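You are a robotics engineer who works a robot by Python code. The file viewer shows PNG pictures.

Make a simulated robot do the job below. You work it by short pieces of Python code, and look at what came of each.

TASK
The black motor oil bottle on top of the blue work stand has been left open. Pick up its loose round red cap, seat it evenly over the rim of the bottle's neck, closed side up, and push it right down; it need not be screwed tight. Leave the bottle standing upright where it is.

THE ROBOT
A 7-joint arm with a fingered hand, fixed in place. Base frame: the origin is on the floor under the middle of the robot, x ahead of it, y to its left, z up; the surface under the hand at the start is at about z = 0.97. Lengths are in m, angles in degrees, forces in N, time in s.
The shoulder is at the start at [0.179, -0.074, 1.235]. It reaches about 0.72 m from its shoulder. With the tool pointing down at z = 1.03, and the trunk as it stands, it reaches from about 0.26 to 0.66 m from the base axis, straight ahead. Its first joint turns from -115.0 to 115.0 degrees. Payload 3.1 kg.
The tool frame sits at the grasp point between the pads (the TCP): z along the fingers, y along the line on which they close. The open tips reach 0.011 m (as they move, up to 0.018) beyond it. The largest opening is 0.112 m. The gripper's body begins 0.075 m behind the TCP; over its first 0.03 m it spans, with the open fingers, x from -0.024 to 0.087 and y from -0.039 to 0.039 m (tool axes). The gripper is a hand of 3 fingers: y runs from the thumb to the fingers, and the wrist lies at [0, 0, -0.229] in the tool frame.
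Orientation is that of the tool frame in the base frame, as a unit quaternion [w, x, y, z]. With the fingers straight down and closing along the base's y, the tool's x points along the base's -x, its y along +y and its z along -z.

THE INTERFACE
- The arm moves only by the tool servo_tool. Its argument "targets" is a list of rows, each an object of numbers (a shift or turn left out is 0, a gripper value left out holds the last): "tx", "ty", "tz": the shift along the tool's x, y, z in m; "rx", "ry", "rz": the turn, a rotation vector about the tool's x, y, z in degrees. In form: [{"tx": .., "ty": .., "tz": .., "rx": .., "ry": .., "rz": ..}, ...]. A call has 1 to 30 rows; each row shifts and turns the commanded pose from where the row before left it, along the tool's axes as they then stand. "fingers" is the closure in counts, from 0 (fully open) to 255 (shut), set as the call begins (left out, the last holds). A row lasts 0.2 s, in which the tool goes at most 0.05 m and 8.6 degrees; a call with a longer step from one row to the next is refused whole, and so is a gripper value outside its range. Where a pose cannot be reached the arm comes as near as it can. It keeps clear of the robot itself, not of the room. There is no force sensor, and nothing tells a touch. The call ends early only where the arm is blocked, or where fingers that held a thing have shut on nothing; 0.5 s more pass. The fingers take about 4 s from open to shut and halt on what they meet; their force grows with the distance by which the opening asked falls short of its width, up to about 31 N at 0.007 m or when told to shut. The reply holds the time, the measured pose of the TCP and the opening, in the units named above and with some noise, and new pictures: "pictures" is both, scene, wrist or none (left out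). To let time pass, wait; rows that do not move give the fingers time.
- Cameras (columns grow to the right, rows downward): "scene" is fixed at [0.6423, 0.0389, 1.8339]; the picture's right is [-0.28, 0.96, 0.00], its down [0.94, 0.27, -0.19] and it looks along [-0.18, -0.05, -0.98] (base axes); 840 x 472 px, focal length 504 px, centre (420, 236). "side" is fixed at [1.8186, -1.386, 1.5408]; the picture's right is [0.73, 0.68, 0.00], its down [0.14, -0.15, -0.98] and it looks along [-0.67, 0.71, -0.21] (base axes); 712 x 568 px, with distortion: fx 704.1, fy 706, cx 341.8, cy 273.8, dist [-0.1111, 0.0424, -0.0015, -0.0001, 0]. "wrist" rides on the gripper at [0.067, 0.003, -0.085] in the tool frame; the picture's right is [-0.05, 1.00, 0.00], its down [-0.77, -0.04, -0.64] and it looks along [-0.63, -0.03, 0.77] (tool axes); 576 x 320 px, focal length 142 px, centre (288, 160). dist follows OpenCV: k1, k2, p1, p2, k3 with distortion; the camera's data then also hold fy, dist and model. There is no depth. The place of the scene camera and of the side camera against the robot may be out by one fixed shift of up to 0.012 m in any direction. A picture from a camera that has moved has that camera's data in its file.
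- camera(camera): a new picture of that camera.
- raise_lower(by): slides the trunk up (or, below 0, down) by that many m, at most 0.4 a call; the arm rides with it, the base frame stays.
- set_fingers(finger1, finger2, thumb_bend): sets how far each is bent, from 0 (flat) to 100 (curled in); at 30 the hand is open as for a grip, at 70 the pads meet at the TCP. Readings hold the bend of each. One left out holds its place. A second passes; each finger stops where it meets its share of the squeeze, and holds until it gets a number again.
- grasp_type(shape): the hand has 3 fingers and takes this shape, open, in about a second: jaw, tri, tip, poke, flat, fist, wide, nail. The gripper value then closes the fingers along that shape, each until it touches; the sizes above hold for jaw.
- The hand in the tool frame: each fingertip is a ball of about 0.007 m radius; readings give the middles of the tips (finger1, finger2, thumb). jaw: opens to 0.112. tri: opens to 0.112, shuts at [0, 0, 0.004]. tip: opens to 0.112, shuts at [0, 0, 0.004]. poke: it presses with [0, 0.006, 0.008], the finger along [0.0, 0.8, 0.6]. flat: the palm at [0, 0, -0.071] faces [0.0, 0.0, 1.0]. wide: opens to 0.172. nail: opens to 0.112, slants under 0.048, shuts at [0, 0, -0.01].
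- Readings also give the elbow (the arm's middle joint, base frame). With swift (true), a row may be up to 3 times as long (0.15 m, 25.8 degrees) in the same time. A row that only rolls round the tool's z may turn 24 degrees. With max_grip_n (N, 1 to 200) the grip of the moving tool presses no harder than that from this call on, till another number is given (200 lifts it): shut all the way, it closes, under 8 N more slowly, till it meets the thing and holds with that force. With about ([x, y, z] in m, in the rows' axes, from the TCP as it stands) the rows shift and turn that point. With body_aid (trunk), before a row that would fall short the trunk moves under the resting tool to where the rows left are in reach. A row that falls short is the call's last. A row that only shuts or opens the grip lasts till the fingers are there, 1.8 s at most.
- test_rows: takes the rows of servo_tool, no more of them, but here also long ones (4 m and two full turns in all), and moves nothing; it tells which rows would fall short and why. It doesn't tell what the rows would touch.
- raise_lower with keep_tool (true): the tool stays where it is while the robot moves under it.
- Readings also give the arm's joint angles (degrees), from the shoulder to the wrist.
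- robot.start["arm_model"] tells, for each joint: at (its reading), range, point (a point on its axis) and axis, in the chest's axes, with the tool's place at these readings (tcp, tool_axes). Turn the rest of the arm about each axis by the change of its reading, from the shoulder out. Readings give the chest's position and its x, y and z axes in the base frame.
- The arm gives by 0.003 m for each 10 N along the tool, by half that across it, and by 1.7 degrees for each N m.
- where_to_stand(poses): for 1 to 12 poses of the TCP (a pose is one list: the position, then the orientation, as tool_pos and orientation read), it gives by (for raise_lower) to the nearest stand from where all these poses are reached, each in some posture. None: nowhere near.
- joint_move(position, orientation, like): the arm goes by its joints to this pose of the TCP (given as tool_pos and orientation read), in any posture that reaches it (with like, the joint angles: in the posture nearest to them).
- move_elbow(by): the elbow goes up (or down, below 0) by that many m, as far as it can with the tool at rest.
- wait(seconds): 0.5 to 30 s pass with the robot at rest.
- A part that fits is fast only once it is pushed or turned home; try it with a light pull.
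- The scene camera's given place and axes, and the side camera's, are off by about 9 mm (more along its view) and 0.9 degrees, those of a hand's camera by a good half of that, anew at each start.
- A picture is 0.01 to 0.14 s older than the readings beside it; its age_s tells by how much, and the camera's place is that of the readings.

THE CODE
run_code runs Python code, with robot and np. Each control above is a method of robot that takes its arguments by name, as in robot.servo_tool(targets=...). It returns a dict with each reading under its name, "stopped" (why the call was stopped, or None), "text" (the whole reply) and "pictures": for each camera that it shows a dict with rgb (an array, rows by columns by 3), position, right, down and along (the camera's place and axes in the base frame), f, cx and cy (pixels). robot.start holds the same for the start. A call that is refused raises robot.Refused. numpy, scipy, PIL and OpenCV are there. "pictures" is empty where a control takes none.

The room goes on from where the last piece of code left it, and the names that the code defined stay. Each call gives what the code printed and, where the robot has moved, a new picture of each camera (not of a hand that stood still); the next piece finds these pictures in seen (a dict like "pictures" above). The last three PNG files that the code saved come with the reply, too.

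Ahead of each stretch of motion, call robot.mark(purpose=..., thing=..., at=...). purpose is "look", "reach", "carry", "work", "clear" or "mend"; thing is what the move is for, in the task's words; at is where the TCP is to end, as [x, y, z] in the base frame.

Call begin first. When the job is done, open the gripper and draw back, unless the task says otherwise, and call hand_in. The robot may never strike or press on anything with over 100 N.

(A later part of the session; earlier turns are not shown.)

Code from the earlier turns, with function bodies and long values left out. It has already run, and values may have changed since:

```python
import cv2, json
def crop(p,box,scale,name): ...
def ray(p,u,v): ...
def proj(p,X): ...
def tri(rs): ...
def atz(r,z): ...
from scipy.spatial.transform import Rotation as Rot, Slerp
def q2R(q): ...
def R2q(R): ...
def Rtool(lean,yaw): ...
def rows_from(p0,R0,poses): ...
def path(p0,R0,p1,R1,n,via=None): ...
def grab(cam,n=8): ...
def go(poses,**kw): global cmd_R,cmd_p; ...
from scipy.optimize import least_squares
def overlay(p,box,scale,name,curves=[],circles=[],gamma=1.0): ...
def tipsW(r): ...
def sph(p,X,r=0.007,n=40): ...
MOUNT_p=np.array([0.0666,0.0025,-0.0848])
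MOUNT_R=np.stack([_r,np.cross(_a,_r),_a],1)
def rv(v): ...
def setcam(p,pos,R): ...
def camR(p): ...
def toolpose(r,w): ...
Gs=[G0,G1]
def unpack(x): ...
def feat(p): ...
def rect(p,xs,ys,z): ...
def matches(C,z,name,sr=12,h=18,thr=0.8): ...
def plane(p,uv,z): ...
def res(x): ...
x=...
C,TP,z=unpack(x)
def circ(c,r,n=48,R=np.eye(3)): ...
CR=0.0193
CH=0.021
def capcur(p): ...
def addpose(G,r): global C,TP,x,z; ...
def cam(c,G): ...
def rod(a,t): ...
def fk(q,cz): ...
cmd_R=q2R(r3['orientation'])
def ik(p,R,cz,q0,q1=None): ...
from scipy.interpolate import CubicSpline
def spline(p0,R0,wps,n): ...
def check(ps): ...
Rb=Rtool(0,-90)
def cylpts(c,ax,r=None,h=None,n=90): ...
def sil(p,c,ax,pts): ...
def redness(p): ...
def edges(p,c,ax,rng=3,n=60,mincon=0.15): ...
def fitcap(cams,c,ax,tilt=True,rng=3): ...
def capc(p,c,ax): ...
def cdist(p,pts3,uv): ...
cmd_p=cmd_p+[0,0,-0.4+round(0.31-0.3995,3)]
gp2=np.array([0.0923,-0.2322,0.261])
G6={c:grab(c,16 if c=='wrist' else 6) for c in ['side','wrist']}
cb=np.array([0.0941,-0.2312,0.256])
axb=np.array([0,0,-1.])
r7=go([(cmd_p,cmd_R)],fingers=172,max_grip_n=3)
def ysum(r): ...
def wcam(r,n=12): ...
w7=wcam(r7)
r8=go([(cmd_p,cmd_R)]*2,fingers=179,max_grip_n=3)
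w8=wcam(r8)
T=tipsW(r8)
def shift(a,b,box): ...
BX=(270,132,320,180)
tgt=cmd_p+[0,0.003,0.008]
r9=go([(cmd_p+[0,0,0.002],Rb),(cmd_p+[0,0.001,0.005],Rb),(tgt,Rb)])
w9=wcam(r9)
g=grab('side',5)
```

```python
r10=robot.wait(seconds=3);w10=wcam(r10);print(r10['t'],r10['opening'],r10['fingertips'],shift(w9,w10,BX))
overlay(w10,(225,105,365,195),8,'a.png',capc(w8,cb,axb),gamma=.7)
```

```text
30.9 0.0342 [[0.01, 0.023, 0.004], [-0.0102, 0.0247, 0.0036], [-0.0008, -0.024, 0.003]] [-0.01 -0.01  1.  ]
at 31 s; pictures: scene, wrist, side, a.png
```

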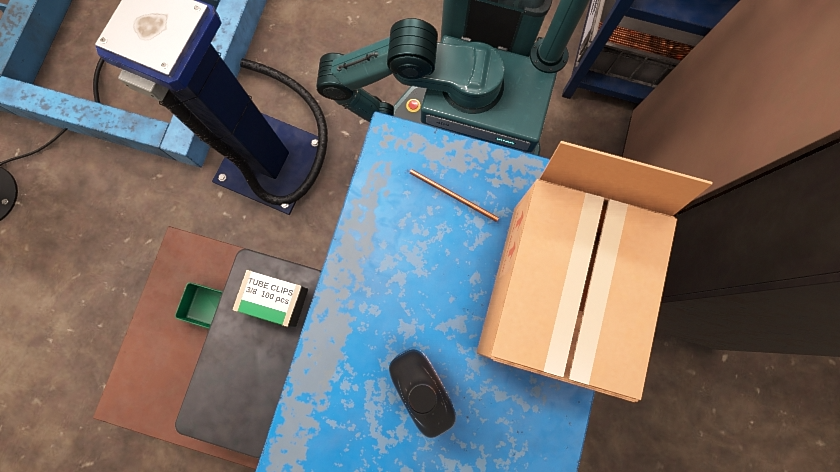

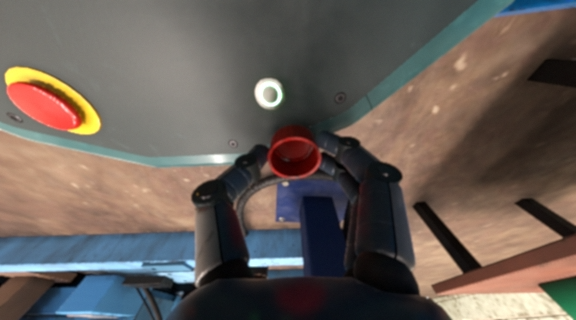

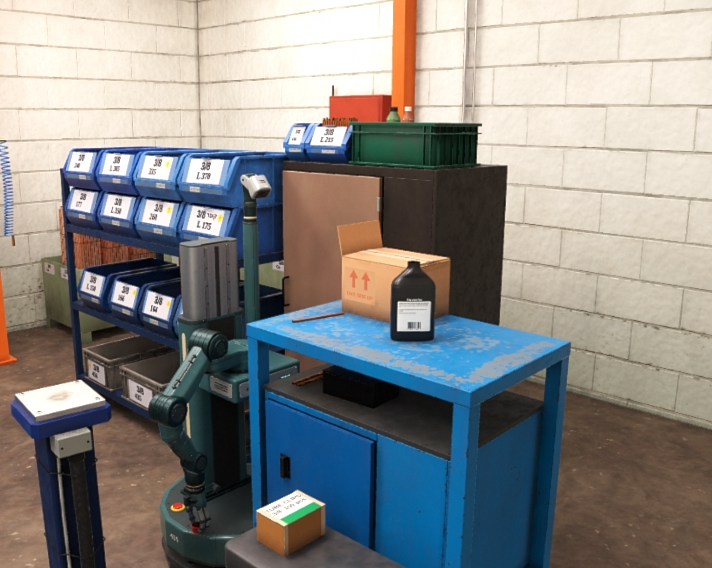

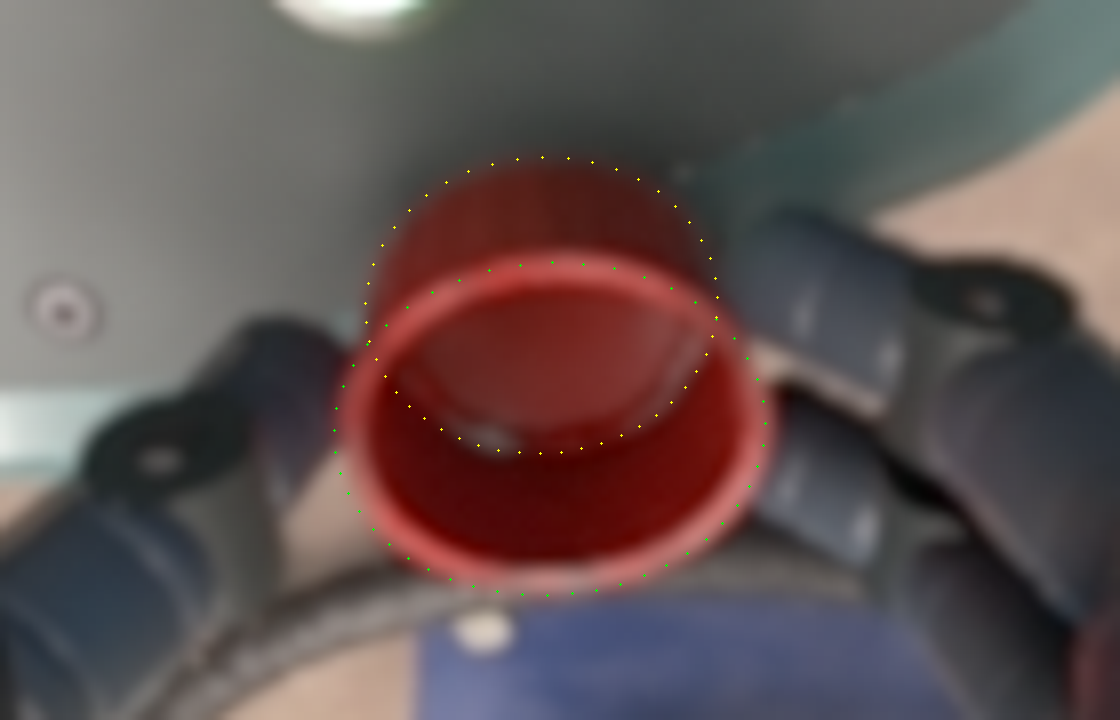

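```python
def Rside(az,pitch):
    # tool points to azimuth az, pitched down; wrist camera on top
    a,p=np.radians([az,pitch]);zt=np.array([np.cos(a)*np.cos(p),np.sin(a)*np.cos(p),-np.sin(p)]);xt=np.array([np.cos(a)*np.sin(p),np.sin(a)*np.sin(p),np.cos(p)])
    return np.stack([xt,np.cross(zt,xt),zt],1)
BOXES={'stand':([0.279,-0.15,0],[0.98,0.34,0.9705]),'box':([0.384,0.137,0.97],[0.645,0.36,1.146]),'flap':([0.36,0.137,1.14],[0.39,0.36,1.235]),'ped':([0.07,-0.8,0],[0.31,-0.56,0.87]),'cart':([0.55,-0.48,0],[1.1,-0.15,0.63]),'bottle':([0.66,0.01,0.97],[0.765,0.118,1.18])}
def clear(q,cz):
    p,R,P=fk(q,cz);B=dict(BOXES);B['chest']=([-0.1,-0.177,cz-0.195],[0.155,0.177,cz-0.11]);B['mast']=([-0.10,0.10,cz-0.12],[0.0,0.18,cz+0.5])
    segs=[('up',P[2],P[3],.05),('fore',P[3],P[5],.05),('wr',P[5],p-R[:,2]*.11,.042)]
    out={}
    for n,(lo,hi) in B.items():
        d=9
        for sn,a,b,r in segs:
            X=a+np.linspace(0,1,12)[:,None]*(b-a);d=min(d,np.linalg.norm(X-np.clip(X,lo,hi),axis=1).min()-r)
        out[n]=round(float(d),3)
    k=min(out,key=out.get);return k,out[k]
def ikall(p,R,cz,q1):
    out=[]
    for q0 in [[q1,0,60,90,80,80,0],[q1,0,60,90,-80,80,0],[q1,0,60,90,80,-80,0],[q1,0,60,90,-80,-80,0]]:
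        for q7 in [-100,100]:
            q0[6]=q7;q,e=ik(np.array(p),R,cz,np.array(q0,float),q1)
            if e<.02 and not any(np.abs(q-o).max()<3 for o in out): out.append(q)
    return out
cz=1.38
for az in [90,105]:
  for X in [0.46]:
    for nm,R,q1 in [('set',Rside(az,7),35),('get',Rside(az-180,38),-15)]:
        for q in ikall([X,-0.095,0.992],R,cz,q1): print(az,X,nm,q.round(0),clear(q,cz),fk(q,cz)[2][5].round(3))
print('mast',tri([ray(C['scene'],549,55),ray(C['side'],252,352)]))
# the block on the back of the hand
for a,b in [((290+278/7,140+437/7),(280+490/10,170+232/10)),((290+322/7,140+488/7),(280+490/10,170+352/10))]:
    X,e=tri([ray(C['scene'],*a),ray(C['side'],*b)]);print(TP[0][1].T@(X-TP[0][0]),e)
```

```text
90 0.46 get [-15.   5.  87.  94. -80.  52. -90.] ('box', 0.002) [0.46  0.085 1.133]
90 0.46 get [-15.   5.  87.  94. 100. -52.  90.] ('box', 0.002) [0.46  0.085 1.133]
105 0.46 get [ -15.    4.   86.  106. -103.   54.  -75.] ('box', 0.008) [0.413 0.079 1.133]
105 0.46 get [-15.   4.  86. 106.  77. -54. 105.] ('box', 0.008) [0.413 0.079 1.133]
mast (array([-0.0714,  0.1528,  0.7311]), [np.float64(0.0008003598812343301), np.float64(0.0008003598812342321)])
[-0.0439  0.0058 -0.1184] [np.float64(9.81446274170331e-05), np.float64(9.81446274170001e-05)]
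[-0.0431  0.0067 -0.0873] [np.float64(6.773187722631022e-05), np.float64(6.77318772261349e-05)]
at 31 s; pictures: none, as the robot has not moved
```

```python
for cz in [1.26,1.32]:
  for az in [50,60]:
    for nm,R,q1,pp in [('set',Rside(az,8),45,[0.43,-0.10,0.992]),('get',Rside(az-180,28),-5,[0.43,-0.10,0.992]),('put',Rtool(28,5),-5,[0.711,0.063,1.21])]:
        for q in ikall(pp,R,cz,q1): print(cz,az,nm,q.round(0),clear(q,cz),fk(q,cz)[2][5].round(3))
print('rod',atz(ray(C['scene'],411,172),0.976),atz(ray(C['scene'],498,219),0.976))
```

```text
1.26 50 set [  45.   10.   84.  110.   78.   79. -104.] ('stand', 0.008) [ 0.284 -0.274  1.024]
1.26 50 set [  45.   10.   84.  110. -102.  -79.   76.] ('stand', 0.008) [ 0.284 -0.274  1.024]
1.26 50 get [  -5.   -2.   75.   80.  -38.   81. -107.] ('stand', 0.031) [0.56  0.055 1.099]
1.26 50 get [ -5.  -2.  75.  80. 142. -81.  73.] ('stand', 0.031) [0.56  0.055 1.099]
1.26 50 put [ -5.  -1.  40.  60.  -0.  52. -89.] ('chest', 0.069) [0.604 0.054 1.412]
1.26 60 set [ 45.   7.  84. 101.  69.  80. -94.] ('stand', 0.016) [ 0.317 -0.296  1.024]
1.26 60 set [  45.    7.   84.  101. -111.  -80.   86.] ('stand', 0.016) [ 0.317 -0.296  1.024]
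1.26 60 get [  -5.   -6.   71.   90.  -44.   75. -104.] ('box', 0.012) [0.531 0.075 1.099]
1.26 60 get [ -5.  -6.  71.  90. 136. -75.  76.] ('box', 0.012) [0.531 0.075 1.099]
1.26 60 put [ -5.  -1.  40.  60.  -0.  52. -89.] ('chest', 0.069) [0.604 0.054 1.412]
1.32 50 set [  45.   10.   98.   93.   77.   79. -101.] ('stand', 0.008) [ 0.284 -0.274  1.024]
1.32 50 set [  45.   10.   98.   93. -103.  -79.   79.] ('stand', 0.008) [ 0.284 -0.274  1.024]
1.32 50 get [  -5.   -2.   89.   66.  -38.   81. -107.] ('stand', 0.031) [0.56  0.055 1.099]
1.32 50 get [ -5.  -2.  89.  66. 142. -81.  73.] ('stand', 0.031) [0.56  0.055 1.099]
1.32 50 put [ -5.  -1.  43.  70.  -1.  39. -89.] ('chest', 0.069) [0.604 0.054 1.412]
1.32 60 set [ 45.   7.  99.  84.  69.  81. -92.] ('stand', 0.016) [ 0.317 -0.296  1.024]
1.32 60 set [  45.    7.   99.   84. -111.  -81.   88.] ('stand', 0.016) [ 0.317 -0.296  1.024]
1.32 60 get [  -5.   -6.   85.   77.  -44.   74. -104.] ('box', 0.012) [0.531 0.075 1.099]
1.32 60 get [ -5.  -6.  85.  77. 136. -74.  76.] ('box', 0.012) [0.531 0.075 1.099]
1.32 60 put [ -5.  -1.  43.  70.  -1.  39. -89.] ('chest', 0.069) [0.604 0.054 1.412]
rod [ 0.374  -0.0543  0.976 ] [0.413  0.1141 0.976 ]
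at 31 s; pictures: none, as the robot has not moved
```

```python
robot.mark(purpose='mend',thing='red cap',at=(cmd_p+[0,0,0.4]).tolist())
r11=robot.raise_lower(by=0.4);print(r11['text']);cmd_p=cmd_p+[0,0,0.4]
w11=wcam(r11);print(shift(w10,w11,BX))
cz=r11['chest position'][2]
AZ=52;Rset=Rside(AZ,8)
sethov=np.array([0.427,-0.104,1.012])
qe,e=ik(sethov,Rset,cz,np.array([45,10,84,110,78,79,-104.]),45)
Q=np.array([r11['joint angles'],[82,-3,98,106,0,-17,-81],[76,0,70,117,2,6,-85],[66,3,52,118,22,30,-92],[53,7,58,115,60,60,-100],qe])
def jpath(Q,cz,n,p_end,R_end):
    cs=CubicSpline(np.linspace(0,1,len(Q)),Q,bc_type='natural');ts=np.linspace(0,1,200);F=[fk(q,cz) for q in cs(ts)]
    P=np.array([f[0] for f in F]);RR=Rot.from_matrix([f[1] for f in F])
    P=P+np.outer(1-ts,cmd_p-P[0])+np.outer(ts,p_end-P[-1])
    d=np.maximum(np.linalg.norm(np.diff(P,axis=0),axis=1)/0.05,np.degrees((RR[:-1].inv()*RR[1:]).magnitude())/8.6);t=np.r_[0,np.cumsum(d)];print('min rows',t[-1]);t/=t[-1]
    w=np.ones(n);w[[0,-1]]=.35;w[[1,-2]]=.7;s=np.clip(np.cumsum(w)/w.sum(),0,1);u=np.interp(s,t,ts);sl=Slerp(ts,RR)
    out=[(np.array([np.interp(a,ts,P[:,i]) for i in range(3)]),sl([a]).as_matrix()[0]) for a in u];out[-1]=(np.array(p_end),R_end)
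    return out,cs(u)
HP=np.array([[a,b,c] for a,b,c in [(.017,.047,.011),(-.017,.047,.011),(.008,-.047,.011),(-.008,-.047,.011),(.02,0,.016),(-.02,0,.016),(.02,.07,-.03),(-.02,.07,-.03),(.012,-.07,-.03),(-.012,-.07,-.03),(-.024,.039,-.075),(-.024,-.039,-.075),(.087,.025,-.075),(.087,-.025,-.075),(.087,0,-.11),(-.045,.009,-.086),(-.045,-.009,-.086),(-.045,0,-.12)]])
def hclear(p,R):
    X=p+HP@R.T;o={n:round(float(np.linalg.norm(X-np.clip(X,lo,hi),axis=1).min()),3) for n,(lo,hi) in BOXES.items()};k=min(o,key=o.get);return k,o[k]
ps,qs=jpath(Q,cz,30,sethov,Rset)
for (p,R),q in zip(ps,qs): print(p.round(3),R[:,2].round(2),q.round(0),clear(q,cz),hclear(p,R))
check(ps)
```

```text
t: 36.4
tool_pos: [0.0928, -0.2275, 0.6663]
orientation: [0.0, 0.706, 0.708, 0.003]
opening: 0.0342
shape: jaw
bend: [58.0, 57.0, 58.0]
fingertips: [[0.01, 0.023, 0.004], [-0.0102, 0.0247, 0.0036], [-0.0008, -0.024, 0.003]]
joint angles: [83.7, -5.0, 120.4, 92.7, -0.4, -33.0, -78.5]
elbow: [0.114, -0.3229, 1.1066]
trunk travel left (down, up): [-0.829, 0.161]
chest position: [-0.0011, -0.001, 1.2521]
chest axes: [[1.0, 0.0, 0.0005], [0.0, 1.0, 0.0012], [-0.0005, -0.0012, 1.0]]
[ 0.11 -0.14  0.89]
min rows 15.391278414240263
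[ 0.093 -0.236  0.676] [ 0.    0.02 -1.  ] [ 84.  -5. 118.  94.  -0. -31. -79.] ('chest', 0.017) ('stand', 0.133)
[ 0.096 -0.247  0.691] [-0.01  0.05 -1.  ] [ 83.  -4. 113.  98.  -0. -28. -79.] ('chest', 0.024) ('stand', 0.138)
[ 0.099 -0.262  0.714] [-0.01  0.08 -1.  ] [ 83.  -4. 106. 102.   0. -23. -80.] ('chest', 0.035) ('stand', 0.144)
[ 0.104 -0.275  0.737] [-0.02  0.12 -0.99] [ 82.  -3.  99. 106.   0. -18. -81.] ('chest', 0.044) ('stand', 0.149)
[ 0.11  -0.287  0.761] [-0.03  0.15 -0.99] [ 81.  -2.  92. 109.  -0. -12. -82.] ('chest', 0.051) ('stand', 0.154)
[ 0.117 -0.297  0.786] [-0.03  0.17 -0.98] [ 80.  -2.  86. 112.  -0.  -7. -82.] ('chest', 0.057) ('stand', 0.157)
[ 0.124 -0.306  0.811] [-0.04  0.19 -0.98] [ 79.  -1.  79. 114.   0.  -2. -83.] ('chest', 0.06) ('stand', 0.158)
[ 0.133 -0.313  0.836] [-0.05  0.21 -0.98] [ 77.  -0.  73. 116.   1.   3. -84.] ('chest', 0.06) ('stand', 0.157)
[ 0.144 -0.321  0.86 ] [-0.05  0.22 -0.97] [ 75.   0.  68. 117.   3.   8. -85.] ('chest', 0.06) ('stand', 0.154)
[ 0.158 -0.327  0.882] [-0.04  0.23 -0.97] [ 73.   1.  63. 118.   5.  13. -87.] ('chest', 0.06) ('stand', 0.149)
[ 0.176 -0.328  0.903] [-0.03  0.25 -0.97] [ 71.   1.  58. 119.   9.  18. -88.] ('chest', 0.06) ('stand', 0.143)
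[ 0.196 -0.324  0.92 ] [ 0.    0.28 -0.96] [ 69.   2.  55. 119.  14.  23. -90.] ('chest', 0.06) ('stand', 0.137)
[ 0.218 -0.315  0.934] [ 0.04  0.32 -0.95] [ 67.   3.  53. 118.  19.  27. -91.] ('chest', 0.06) ('stand', 0.131)
[ 0.24  -0.302  0.944] [ 0.08  0.37 -0.92] [ 65.   3.  52. 118.  24.  32. -93.] ('chest', 0.06) ('stand', 0.129)
[ 0.261 -0.288  0.953] [ 0.13  0.43 -0.89] [ 63.   4.  51. 117.  29.  36. -94.] ('chest', 0.06) ('stand', 0.114)
[ 0.281 -0.273  0.961] [ 0.18  0.48 -0.86] [ 62.   4.  51. 117.  34.  40. -95.] ('chest', 0.06) ('stand', 0.098)
[ 0.301 -0.259  0.968] [ 0.23  0.52 -0.82] [ 60.   5.  52. 117.  39.  43. -96.] ('chest', 0.06) ('stand', 0.084)
[ 0.32  -0.246  0.975] [ 0.28  0.56 -0.78] [ 59.   5.  53. 116.  43.  46. -97.] ('chest', 0.06) ('stand', 0.071)
[ 0.338 -0.233  0.982] [ 0.32  0.6  -0.73] [ 57.   6.  54. 116.  47.  50. -98.] ('chest', 0.06) ('stand', 0.059)
[ 0.355 -0.22   0.989] [ 0.37  0.64 -0.68] [ 56.   6.  55. 116.  51.  53. -98.] ('chest', 0.06) ('stand', 0.045)
[ 0.372 -0.209  0.995] [ 0.41  0.66 -0.62] [ 55.   6.  56. 115.  55.  56. -99.] ('chest', 0.06) ('stand', 0.032)
[ 0.387 -0.197  1.001] [ 0.46  0.69 -0.56] [  53.    7.   58.  115.   59.   59. -100.] ('chest', 0.06) ('stand', 0.025)
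[ 0.4   -0.185  1.006] [ 0.49  0.71 -0.5 ] [  52.    7.   59.  115.   63.   62. -100.] ('chest', 0.06) ('stand', 0.016)
[ 0.41  -0.172  1.01 ] [ 0.53  0.73 -0.44] [  51.    8.   62.  115.   66.   65. -101.] ('chest', 0.06) ('stand', 0.017)
[ 0.418 -0.159  1.012] [ 0.55  0.75 -0.38] [  49.    8.   64.  115.   68.   68. -101.] ('chest', 0.06) ('stand', 0.019)
[ 0.423 -0.146  1.013] [ 0.57  0.76 -0.31] [  48.    9.   67.  114.   70.   71. -101.] ('chest', 0.06) ('stand', 0.019)
[ 0.426 -0.132  1.013] [ 0.58  0.77 -0.25] [  47.    9.   70.  114.   72.   74. -101.] ('stand', 0.055) ('stand', 0.019)
[ 0.427 -0.118  1.013] [ 0.6   0.78 -0.2 ] [  46.   10.   73.  115.   73.   76. -101.] ('stand', 0.041) ('stand', 0.019)
[ 0.427 -0.109  1.012] [ 0.61  0.78 -0.16] [  45.   10.   76.  115.   74.   78. -101.] ('stand', 0.032) ('stand', 0.019)
[ 0.427 -0.104  1.012] [ 0.61  0.78 -0.14] [  45.   10.   77.  115.   75.   79. -101.] ('stand', 0.027) ('stand', 0.019)
max step 0.0274 4.71
every row is in reach
fingertips at the last pose, as now bent (base frame): [[0.45, -0.114, 1.02], [0.449, -0.117, 1.0], [0.411, -0.087, 1.01]]
at 36 s; pictures: scene, wrist, side
```

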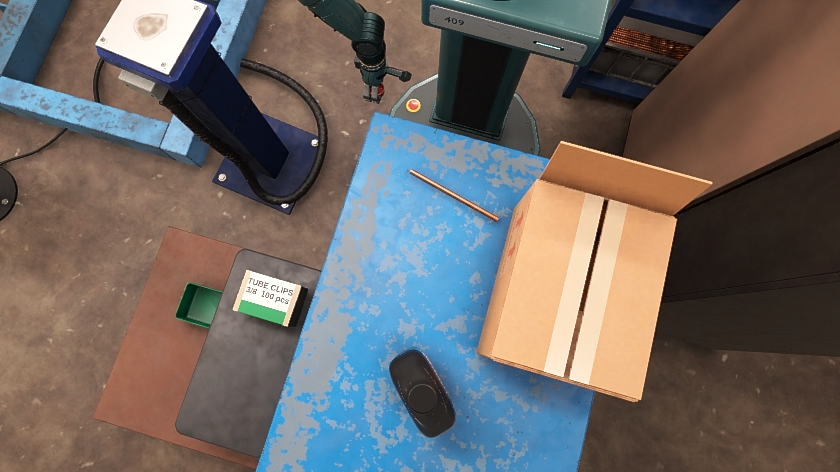

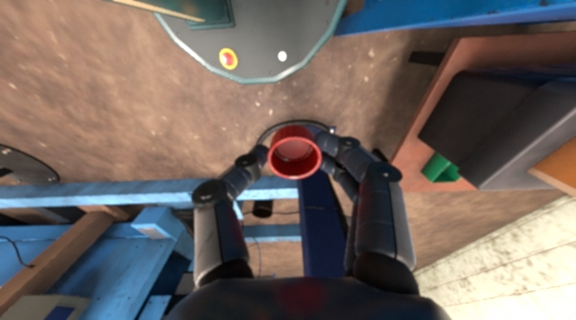

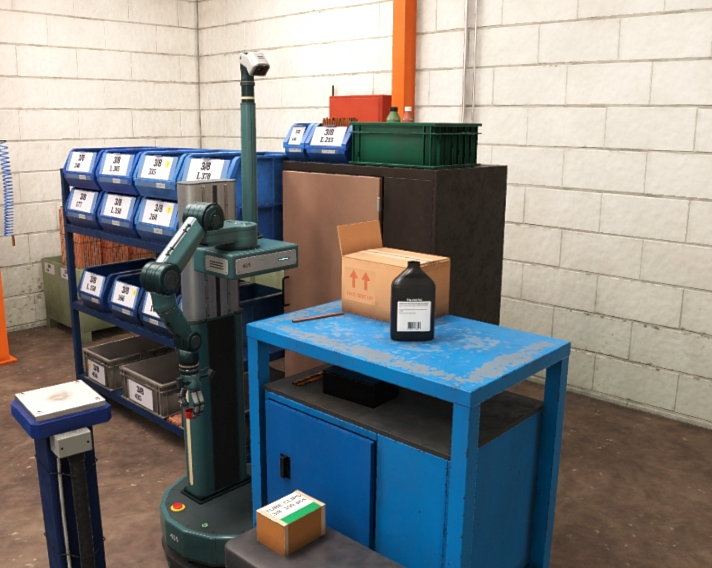

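```python
bump=np.interp(np.arange(30),[0,8,20,24,29],[0,0,.022,.018,0])
ps=[(p+[0,0,b],R) for (p,R),b in zip(ps,bump)]
assert check(ps)
robot.mark(purpose='mend',thing='red cap',at=[0.427,-0.104,0.992])
r12=go(ps)
w12=wcam(r12);print(shift(w11,w12,BX))
G12={c:grab(c,6) for c in ['scene','side']}
cT=w8['tR'].T@(cb+[0.0004,0,0]-w8['tp']);aT=w8['tR'].T@axb;print(cT,aT)
c=w12['tp']+w12['tR']@cT;ax=w12['tR']@aT;T=tipsW(r12);print(c,ax,T)
def show(w,G,c,ax,T=[],wb=(225,105,365,195),extra=lambda p:[]):
    if w is not None: overlay(w,wb,max(1,min(1150//(wb[2]-wb[0]),900//(wb[3]-wb[1]))),'a.png',capc(w,c,ax)+[(sph(w,X),'cyan') for X in T]+extra(w),gamma=.8)
    for n,f,h,s in [('side','b.png',22,18),('scene','c.png',32,13)]:
        p=cam(n,G);u,v=proj(p,c)[0].round().astype(int)
        overlay(p,(u-h,v-h,u+h,v+h),s,f,capc(p,c,ax)+[(sph(p,X,n=24),'cyan') for X in T]+extra(p),gamma=.8)
show(w12,G12,c,ax,T)
```

```text
max step 0.0289 4.71
every row is in reach
fingertips at the last pose, as now bent (base frame): [[0.449, -0.113, 1.02], [0.449, -0.116, 1.0], [0.411, -0.086, 1.01]]
t: 43.5
tool_pos: [0.4281, -0.1028, 1.0128]
orientation: [-0.287, 0.679, 0.33, 0.589]
opening: 0.0342
shape: jaw
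bend: [58.0, 57.0, 58.0]
fingertips: [[0.0102, 0.023, 0.0048], [-0.0102, 0.0247, 0.0036], [-0.0008, -0.024, 0.003]]
joint angles: [42.1, 14.3, 76.8, 114.8, 73.7, 78.5, -101.3]
elbow: [0.293, -0.2919, 1.2764]
joints allow a turn about the tool's z of: [270.0, -70.0]
trunk travel left (down, up): [-0.829, 0.161]
chest position: [0.0021, -0.0026, 1.2524]
chest axes: [[1.0, 0.0, -0.001], [0.0, 1.0, 0.0009], [0.001, -0.0009, 1.0]]
cmd [ 0.427 -0.104  1.012] err [0.0011 0.0012 0.0008] [-0.04  0.1  -0.11]
(np.int64(2), np.int64(-6), 'edge')
[-0.0005  0.0007  0.0042] [-0.0031 -0.0035  1.    ]
[ 0.4313 -0.1019  1.0112] [ 0.6079  0.7808 -0.1442] [[ 0.45   -0.1121  1.0222]
 [ 0.4488 -0.1164  1.0022]
 [ 0.411  -0.0857  1.0116]]
at 44 s; pictures: scene, wrist, side, a.png, b.png, c.png
```

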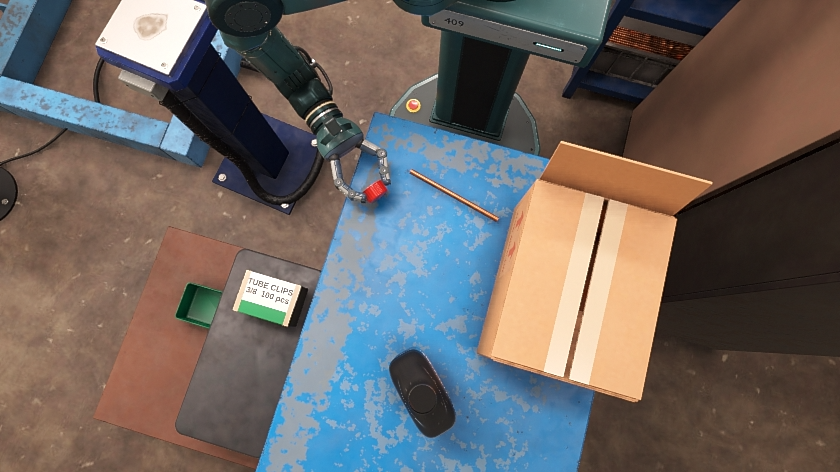

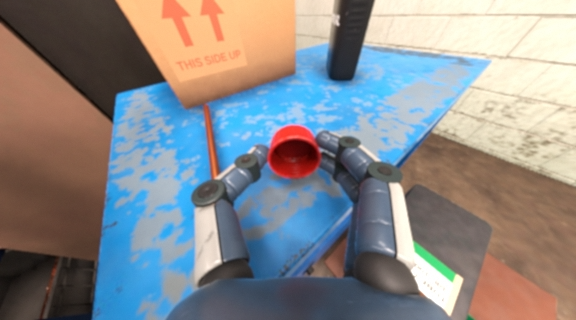

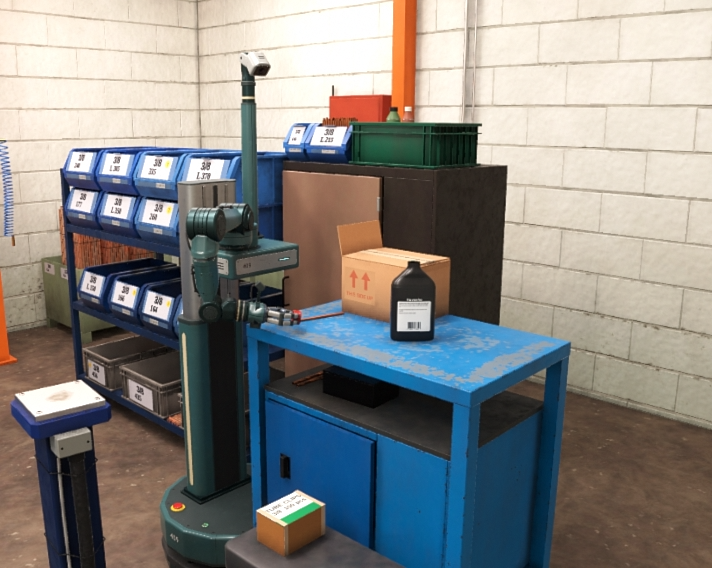

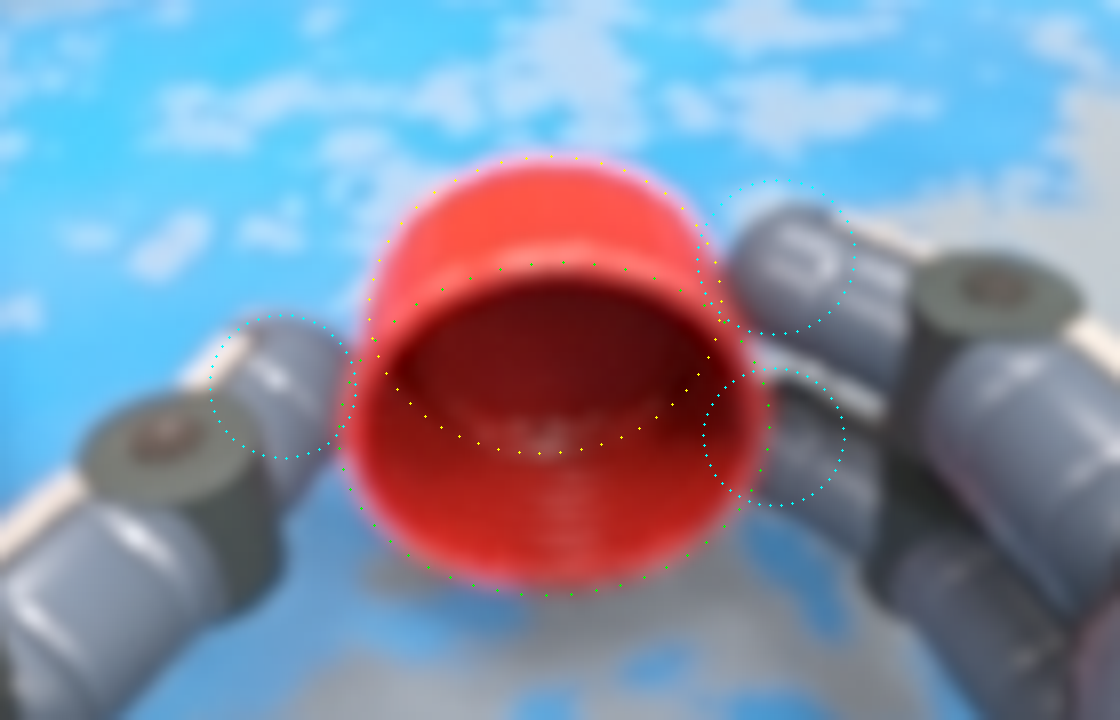

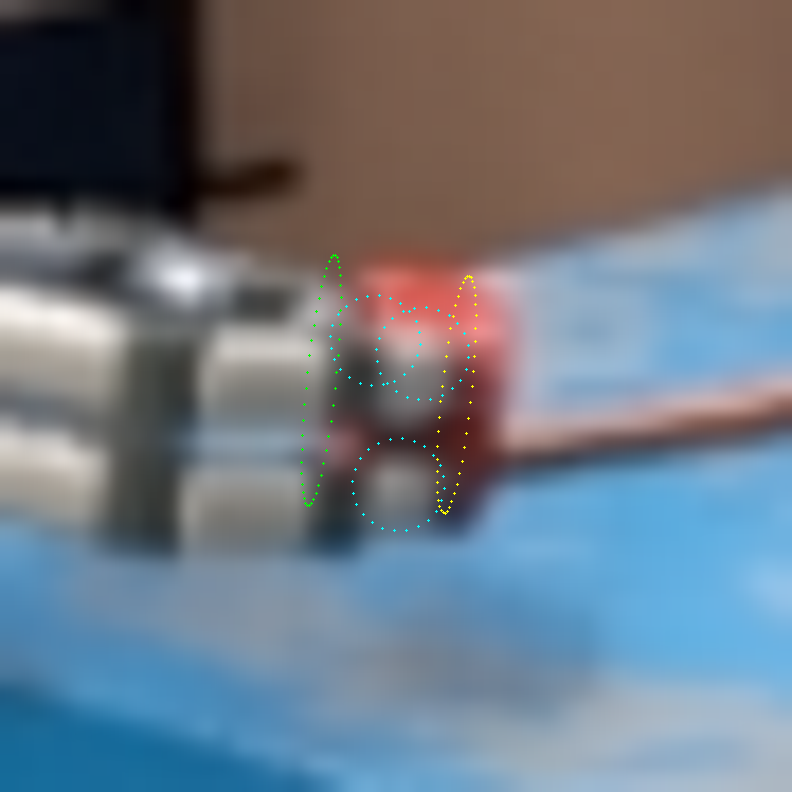

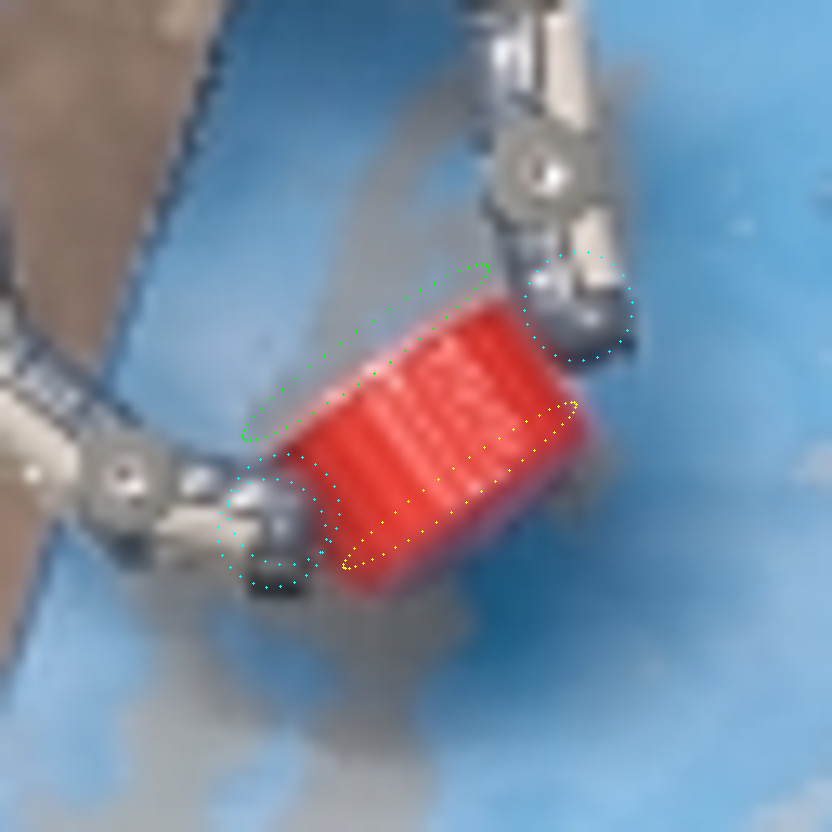

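```python
def org(n,c): return proj(C[n],c)[0].round().astype(int)-{'side':22,'scene':32}[n]
o_sc=np.array([(500,297),(550,365),(590,432),(368,595),(320,530),(275,462),(380,367),(490,528)])/13+org('scene',c)
o_sd=np.array([(420,258),(490,275),(518,340),(505,440),(465,533)])/18+org('side',c)
o_w=np.array([(560,152),(450,180),(385,255),(350,350),(340,430),(375,520),(450,572),(550,588),(660,565),(740,505),(773,420),(750,335),(705,235),(640,175)])/8+[225,105]
# refresh the calibration with this pose
G12['wrist']=grab('wrist',12);addpose(G12,r12);k12=len(Gs)-1
for it in range(2):
    C,TP,z=unpack(x)
    M={n:matches(C,z,n,sr=6,h=18 if n!='side' else 30,thr=.8 if n!='side' else .7) for n in ['w0','w1','w2','w%d'%k12,'side']}
    s=least_squares(res,x,loss='soft_l1',x_scale=0.003);x=s.x
C,TP,z=unpack(x);print({n:len(m) for n,m in M.items()},s.cost);print(x[:18].reshape(-1,6),z,x[19:].reshape(-1,6))
w=C['w%d'%k12]
def f(y):
    global CR,CH
    CR,CH=0.0193+y[6],0.021+y[7];cc=c+y[:3];a=rv(y[3:6])@ax
    return np.r_[sil(w,cc,a,o_w)/.4,sil(C['scene'],cc,a,o_sc)/.4,sil(C['side'],cc,a,o_sd)/.4,y[3:6]/.3,y[6:]/.002]
s=least_squares(f,np.zeros(8),x_scale=[.001]*3+[.03]*3+[.001]*2);f(s.x)
c2=c+s.x[:3];ax2=rv(s.x[3:6])@ax;print(c2,ax2,CR,CH,s.cost,(s.fun*.4).round(1));print('in tool',TP[k12][1].T@(c2-TP[k12][0]),TP[k12][1].T@ax2,TP[k12][0])
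show(w,G12,c2,ax2,T)
```

```text
{'w0': 144, 'w1': 62, 'w2': 29, 'w6': 131, 'side': 98} 135.6705331022352
[[-0.0068 -0.003  -0.0084  0.0034 -0.0016  0.0037]
 [-0.0082  0.0041 -0.0066  0.0022 -0.0029  0.0026]
 [-0.0011 -0.0036  0.0004 -0.0043 -0.0048  0.0025]] 0.9709524238887585 [[ 0.      0.      0.0002 -0.0003 -0.0009  0.0009]
 [-0.0004 -0.0004  0.0005  0.0003 -0.0005  0.0001]
 [-0.0001 -0.     -0.0001  0.001  -0.0003 -0.0009]
 [ 0.      0.     -0.      0.     -0.      0.    ]
 [-0.     -0.      0.      0.      0.      0.    ]
 [-0.     -0.      0.      0.     -0.      0.    ]
 [ 0.0007  0.0004 -0.0007  0.0014 -0.0007 -0.0001]]
[ 0.4338 -0.0993  1.0084] [ 0.588   0.7804 -0.2127] 0.01959540684625442 0.02128022259153269 25.48186873574856 [ 0.1 -0.2 -1.   0.5  0.4  0.4 -0.  -0.5 -0.1  0.5  0.6  0.1 -0.3 -0.2 -0.1 -0.3 -0.4 -0.3 -1.3 -0.6  0.2  0.6  1.2  0.9  0.5  0.4 -0.2 -0.1  0.1
  0.   0.1  0.1]
in tool [-0.0022  0.0008  0.0072] [-0.0743 -0.0188  0.9971] [ 0.4289 -0.1042  1.0116]
at 44 s; pictures: a.png, b.png, c.png
```

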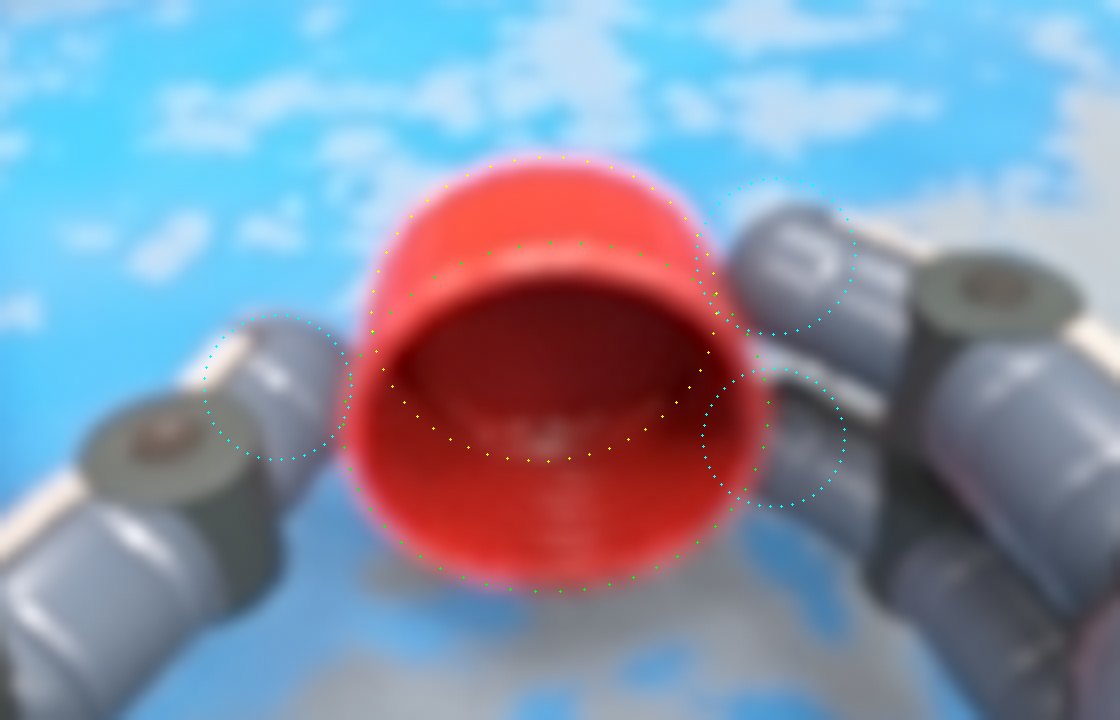

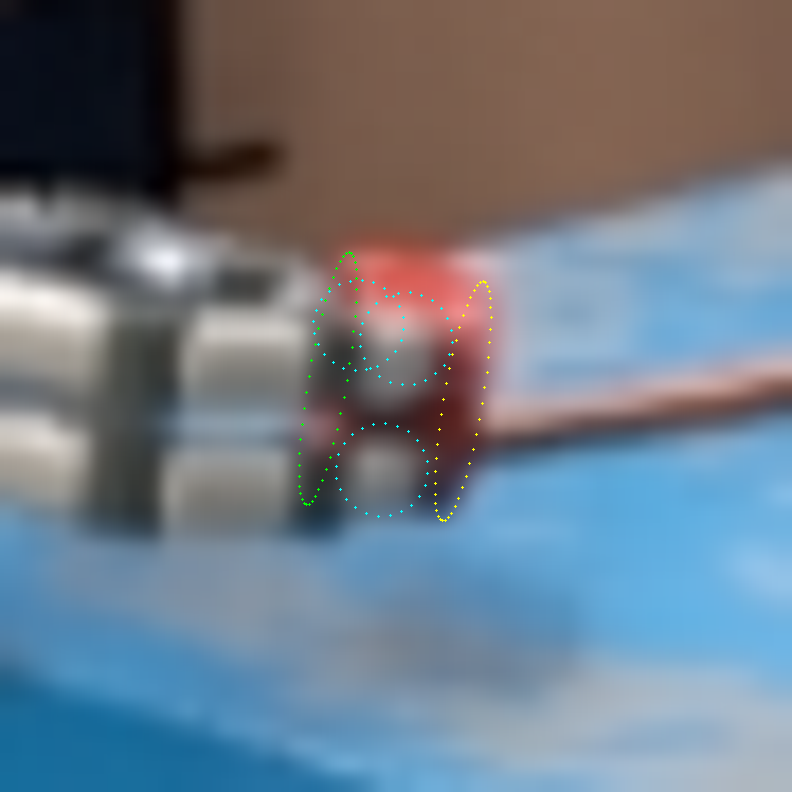

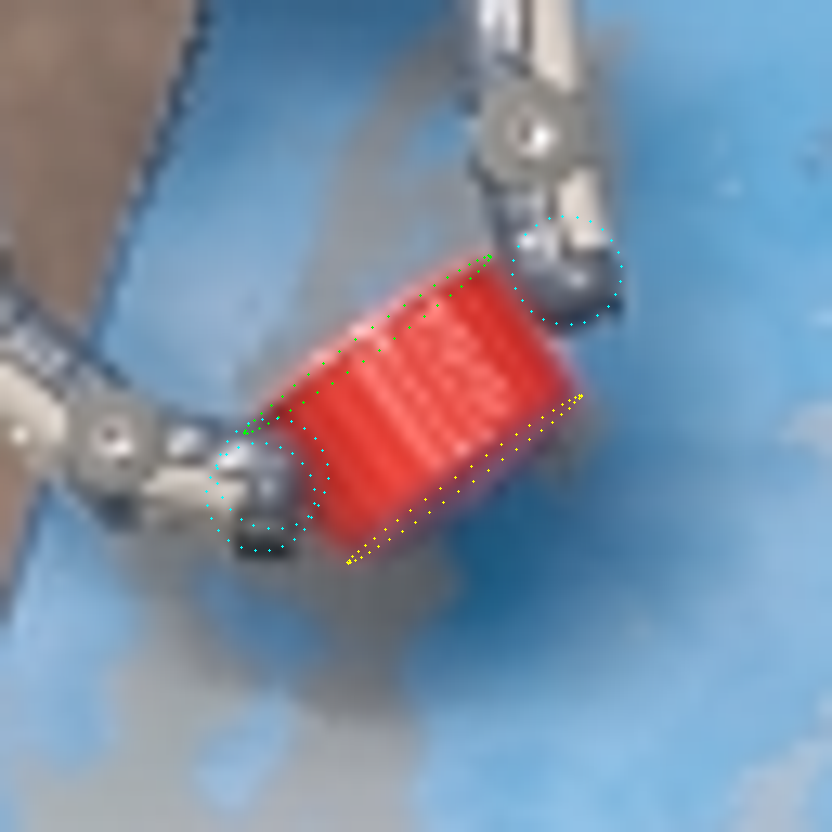

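```python
CR,CH=0.0193,0.0212
cT=TP[k12][1].T@(c2-TP[k12][0]);aT=TP[k12][1].T@ax2
Rs5=Rside(AZ,5.5)
low=np.concatenate(cylpts(Rs5@cT,Rs5@aT))[:,2].min();low0=np.concatenate(cylpts(Rs5@[-0.001,0,0.007],Rs5@[0,0,1]))[:,2].min()
print(low,low0,TP[k12][0]-cmd_p)
setp=np.array([0.429,-0.102,0.9707-(low+low0)/2]);print(setp,hclear(setp,Rs5))
robot.mark(purpose='mend',thing='red cap',at=setp.tolist())
r13=go(path(cmd_p,cmd_R,setp,Rs5,5))
r14=go([(cmd_p,cmd_R)]*3,fingers=163)
w14=wcam(r14);G14={n:grab(n,6) for n in ['scene','side']}
c=w14['tp']+w14['tR']@cT;ax=np.array([np.cos(np.radians(AZ)),np.sin(np.radians(AZ)),0]);c=c-ax*0.0025;c[2]=0.9707+CR;print(c)
show(w14,G14,c,ax,tipsW(r14))
```

```text
-0.023477978530069298 -0.021774885880949963 [ 0.0019 -0.0002 -0.0004]
[ 0.429  -0.102   0.9933] ('stand', 0.001)
t: 44.9
tool_pos: [0.43, -0.1026, 0.9938]
orientation: [-0.294, 0.666, 0.323, 0.605]
opening: 0.0342
shape: jaw
bend: [58.0, 57.0, 58.0]
fingertips: [[0.0102, 0.023, 0.0048], [-0.0102, 0.0247, 0.0036], [-0.0008, -0.024, 0.003]]
joint angles: [42.2, 14.0, 83.8, 107.8, 73.3, 81.1, -101.1]
elbow: [0.2987, -0.289, 1.244]
joints allow a turn about the tool's z of: [270.0, -70.0]
trunk travel left (down, up): [-0.829, 0.161]
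chest position: [0.0019, -0.0028, 1.2525]
chest axes: [[1.0, 0.0, -0.0009], [0.0, 1.0, 0.001], [0.0009, -0.001, 1.0]]
cmd [ 0.429  -0.102   0.9933] err [ 0.001  -0.0006  0.0005] [ 0.05  0.02 -0.21]
t: 46.1
tool_pos: [0.4303, -0.1023, 0.9936]
orientation: [-0.294, 0.666, 0.323, 0.604]
opening: 0.0396
shape: jaw
bend: [56.0, 55.0, 56.0]
fingertips: [[0.01, 0.0268, 0.0049], [-0.0099, 0.0271, 0.0058], [0.0002, -0.0273, 0.0026]]
joint angles: [42.2, 14.0, 83.7, 107.8, 73.3, 81.0, -101.1]
elbow: [0.2959, -0.2937, 1.2434]
joints allow a turn about the tool's z of: [270.0, -70.0]
trunk travel left (down, up): [-0.829, 0.161]
chest position: [0.0021, -0.0026, 1.2524]
chest axes: [[1.0, 0.0, -0.0011], [0.0, 1.0, 0.0009], [0.0011, -0.0009, 1.0]]
cmd [ 0.429  -0.102   0.9933] err [ 0.0013 -0.0003  0.0003] [ 0.01  0.1  -0.18]
[ 0.4343 -0.1002  0.99  ]
at 46 s; pictures: scene, wrist, side, a.png, b.png, c.png
```

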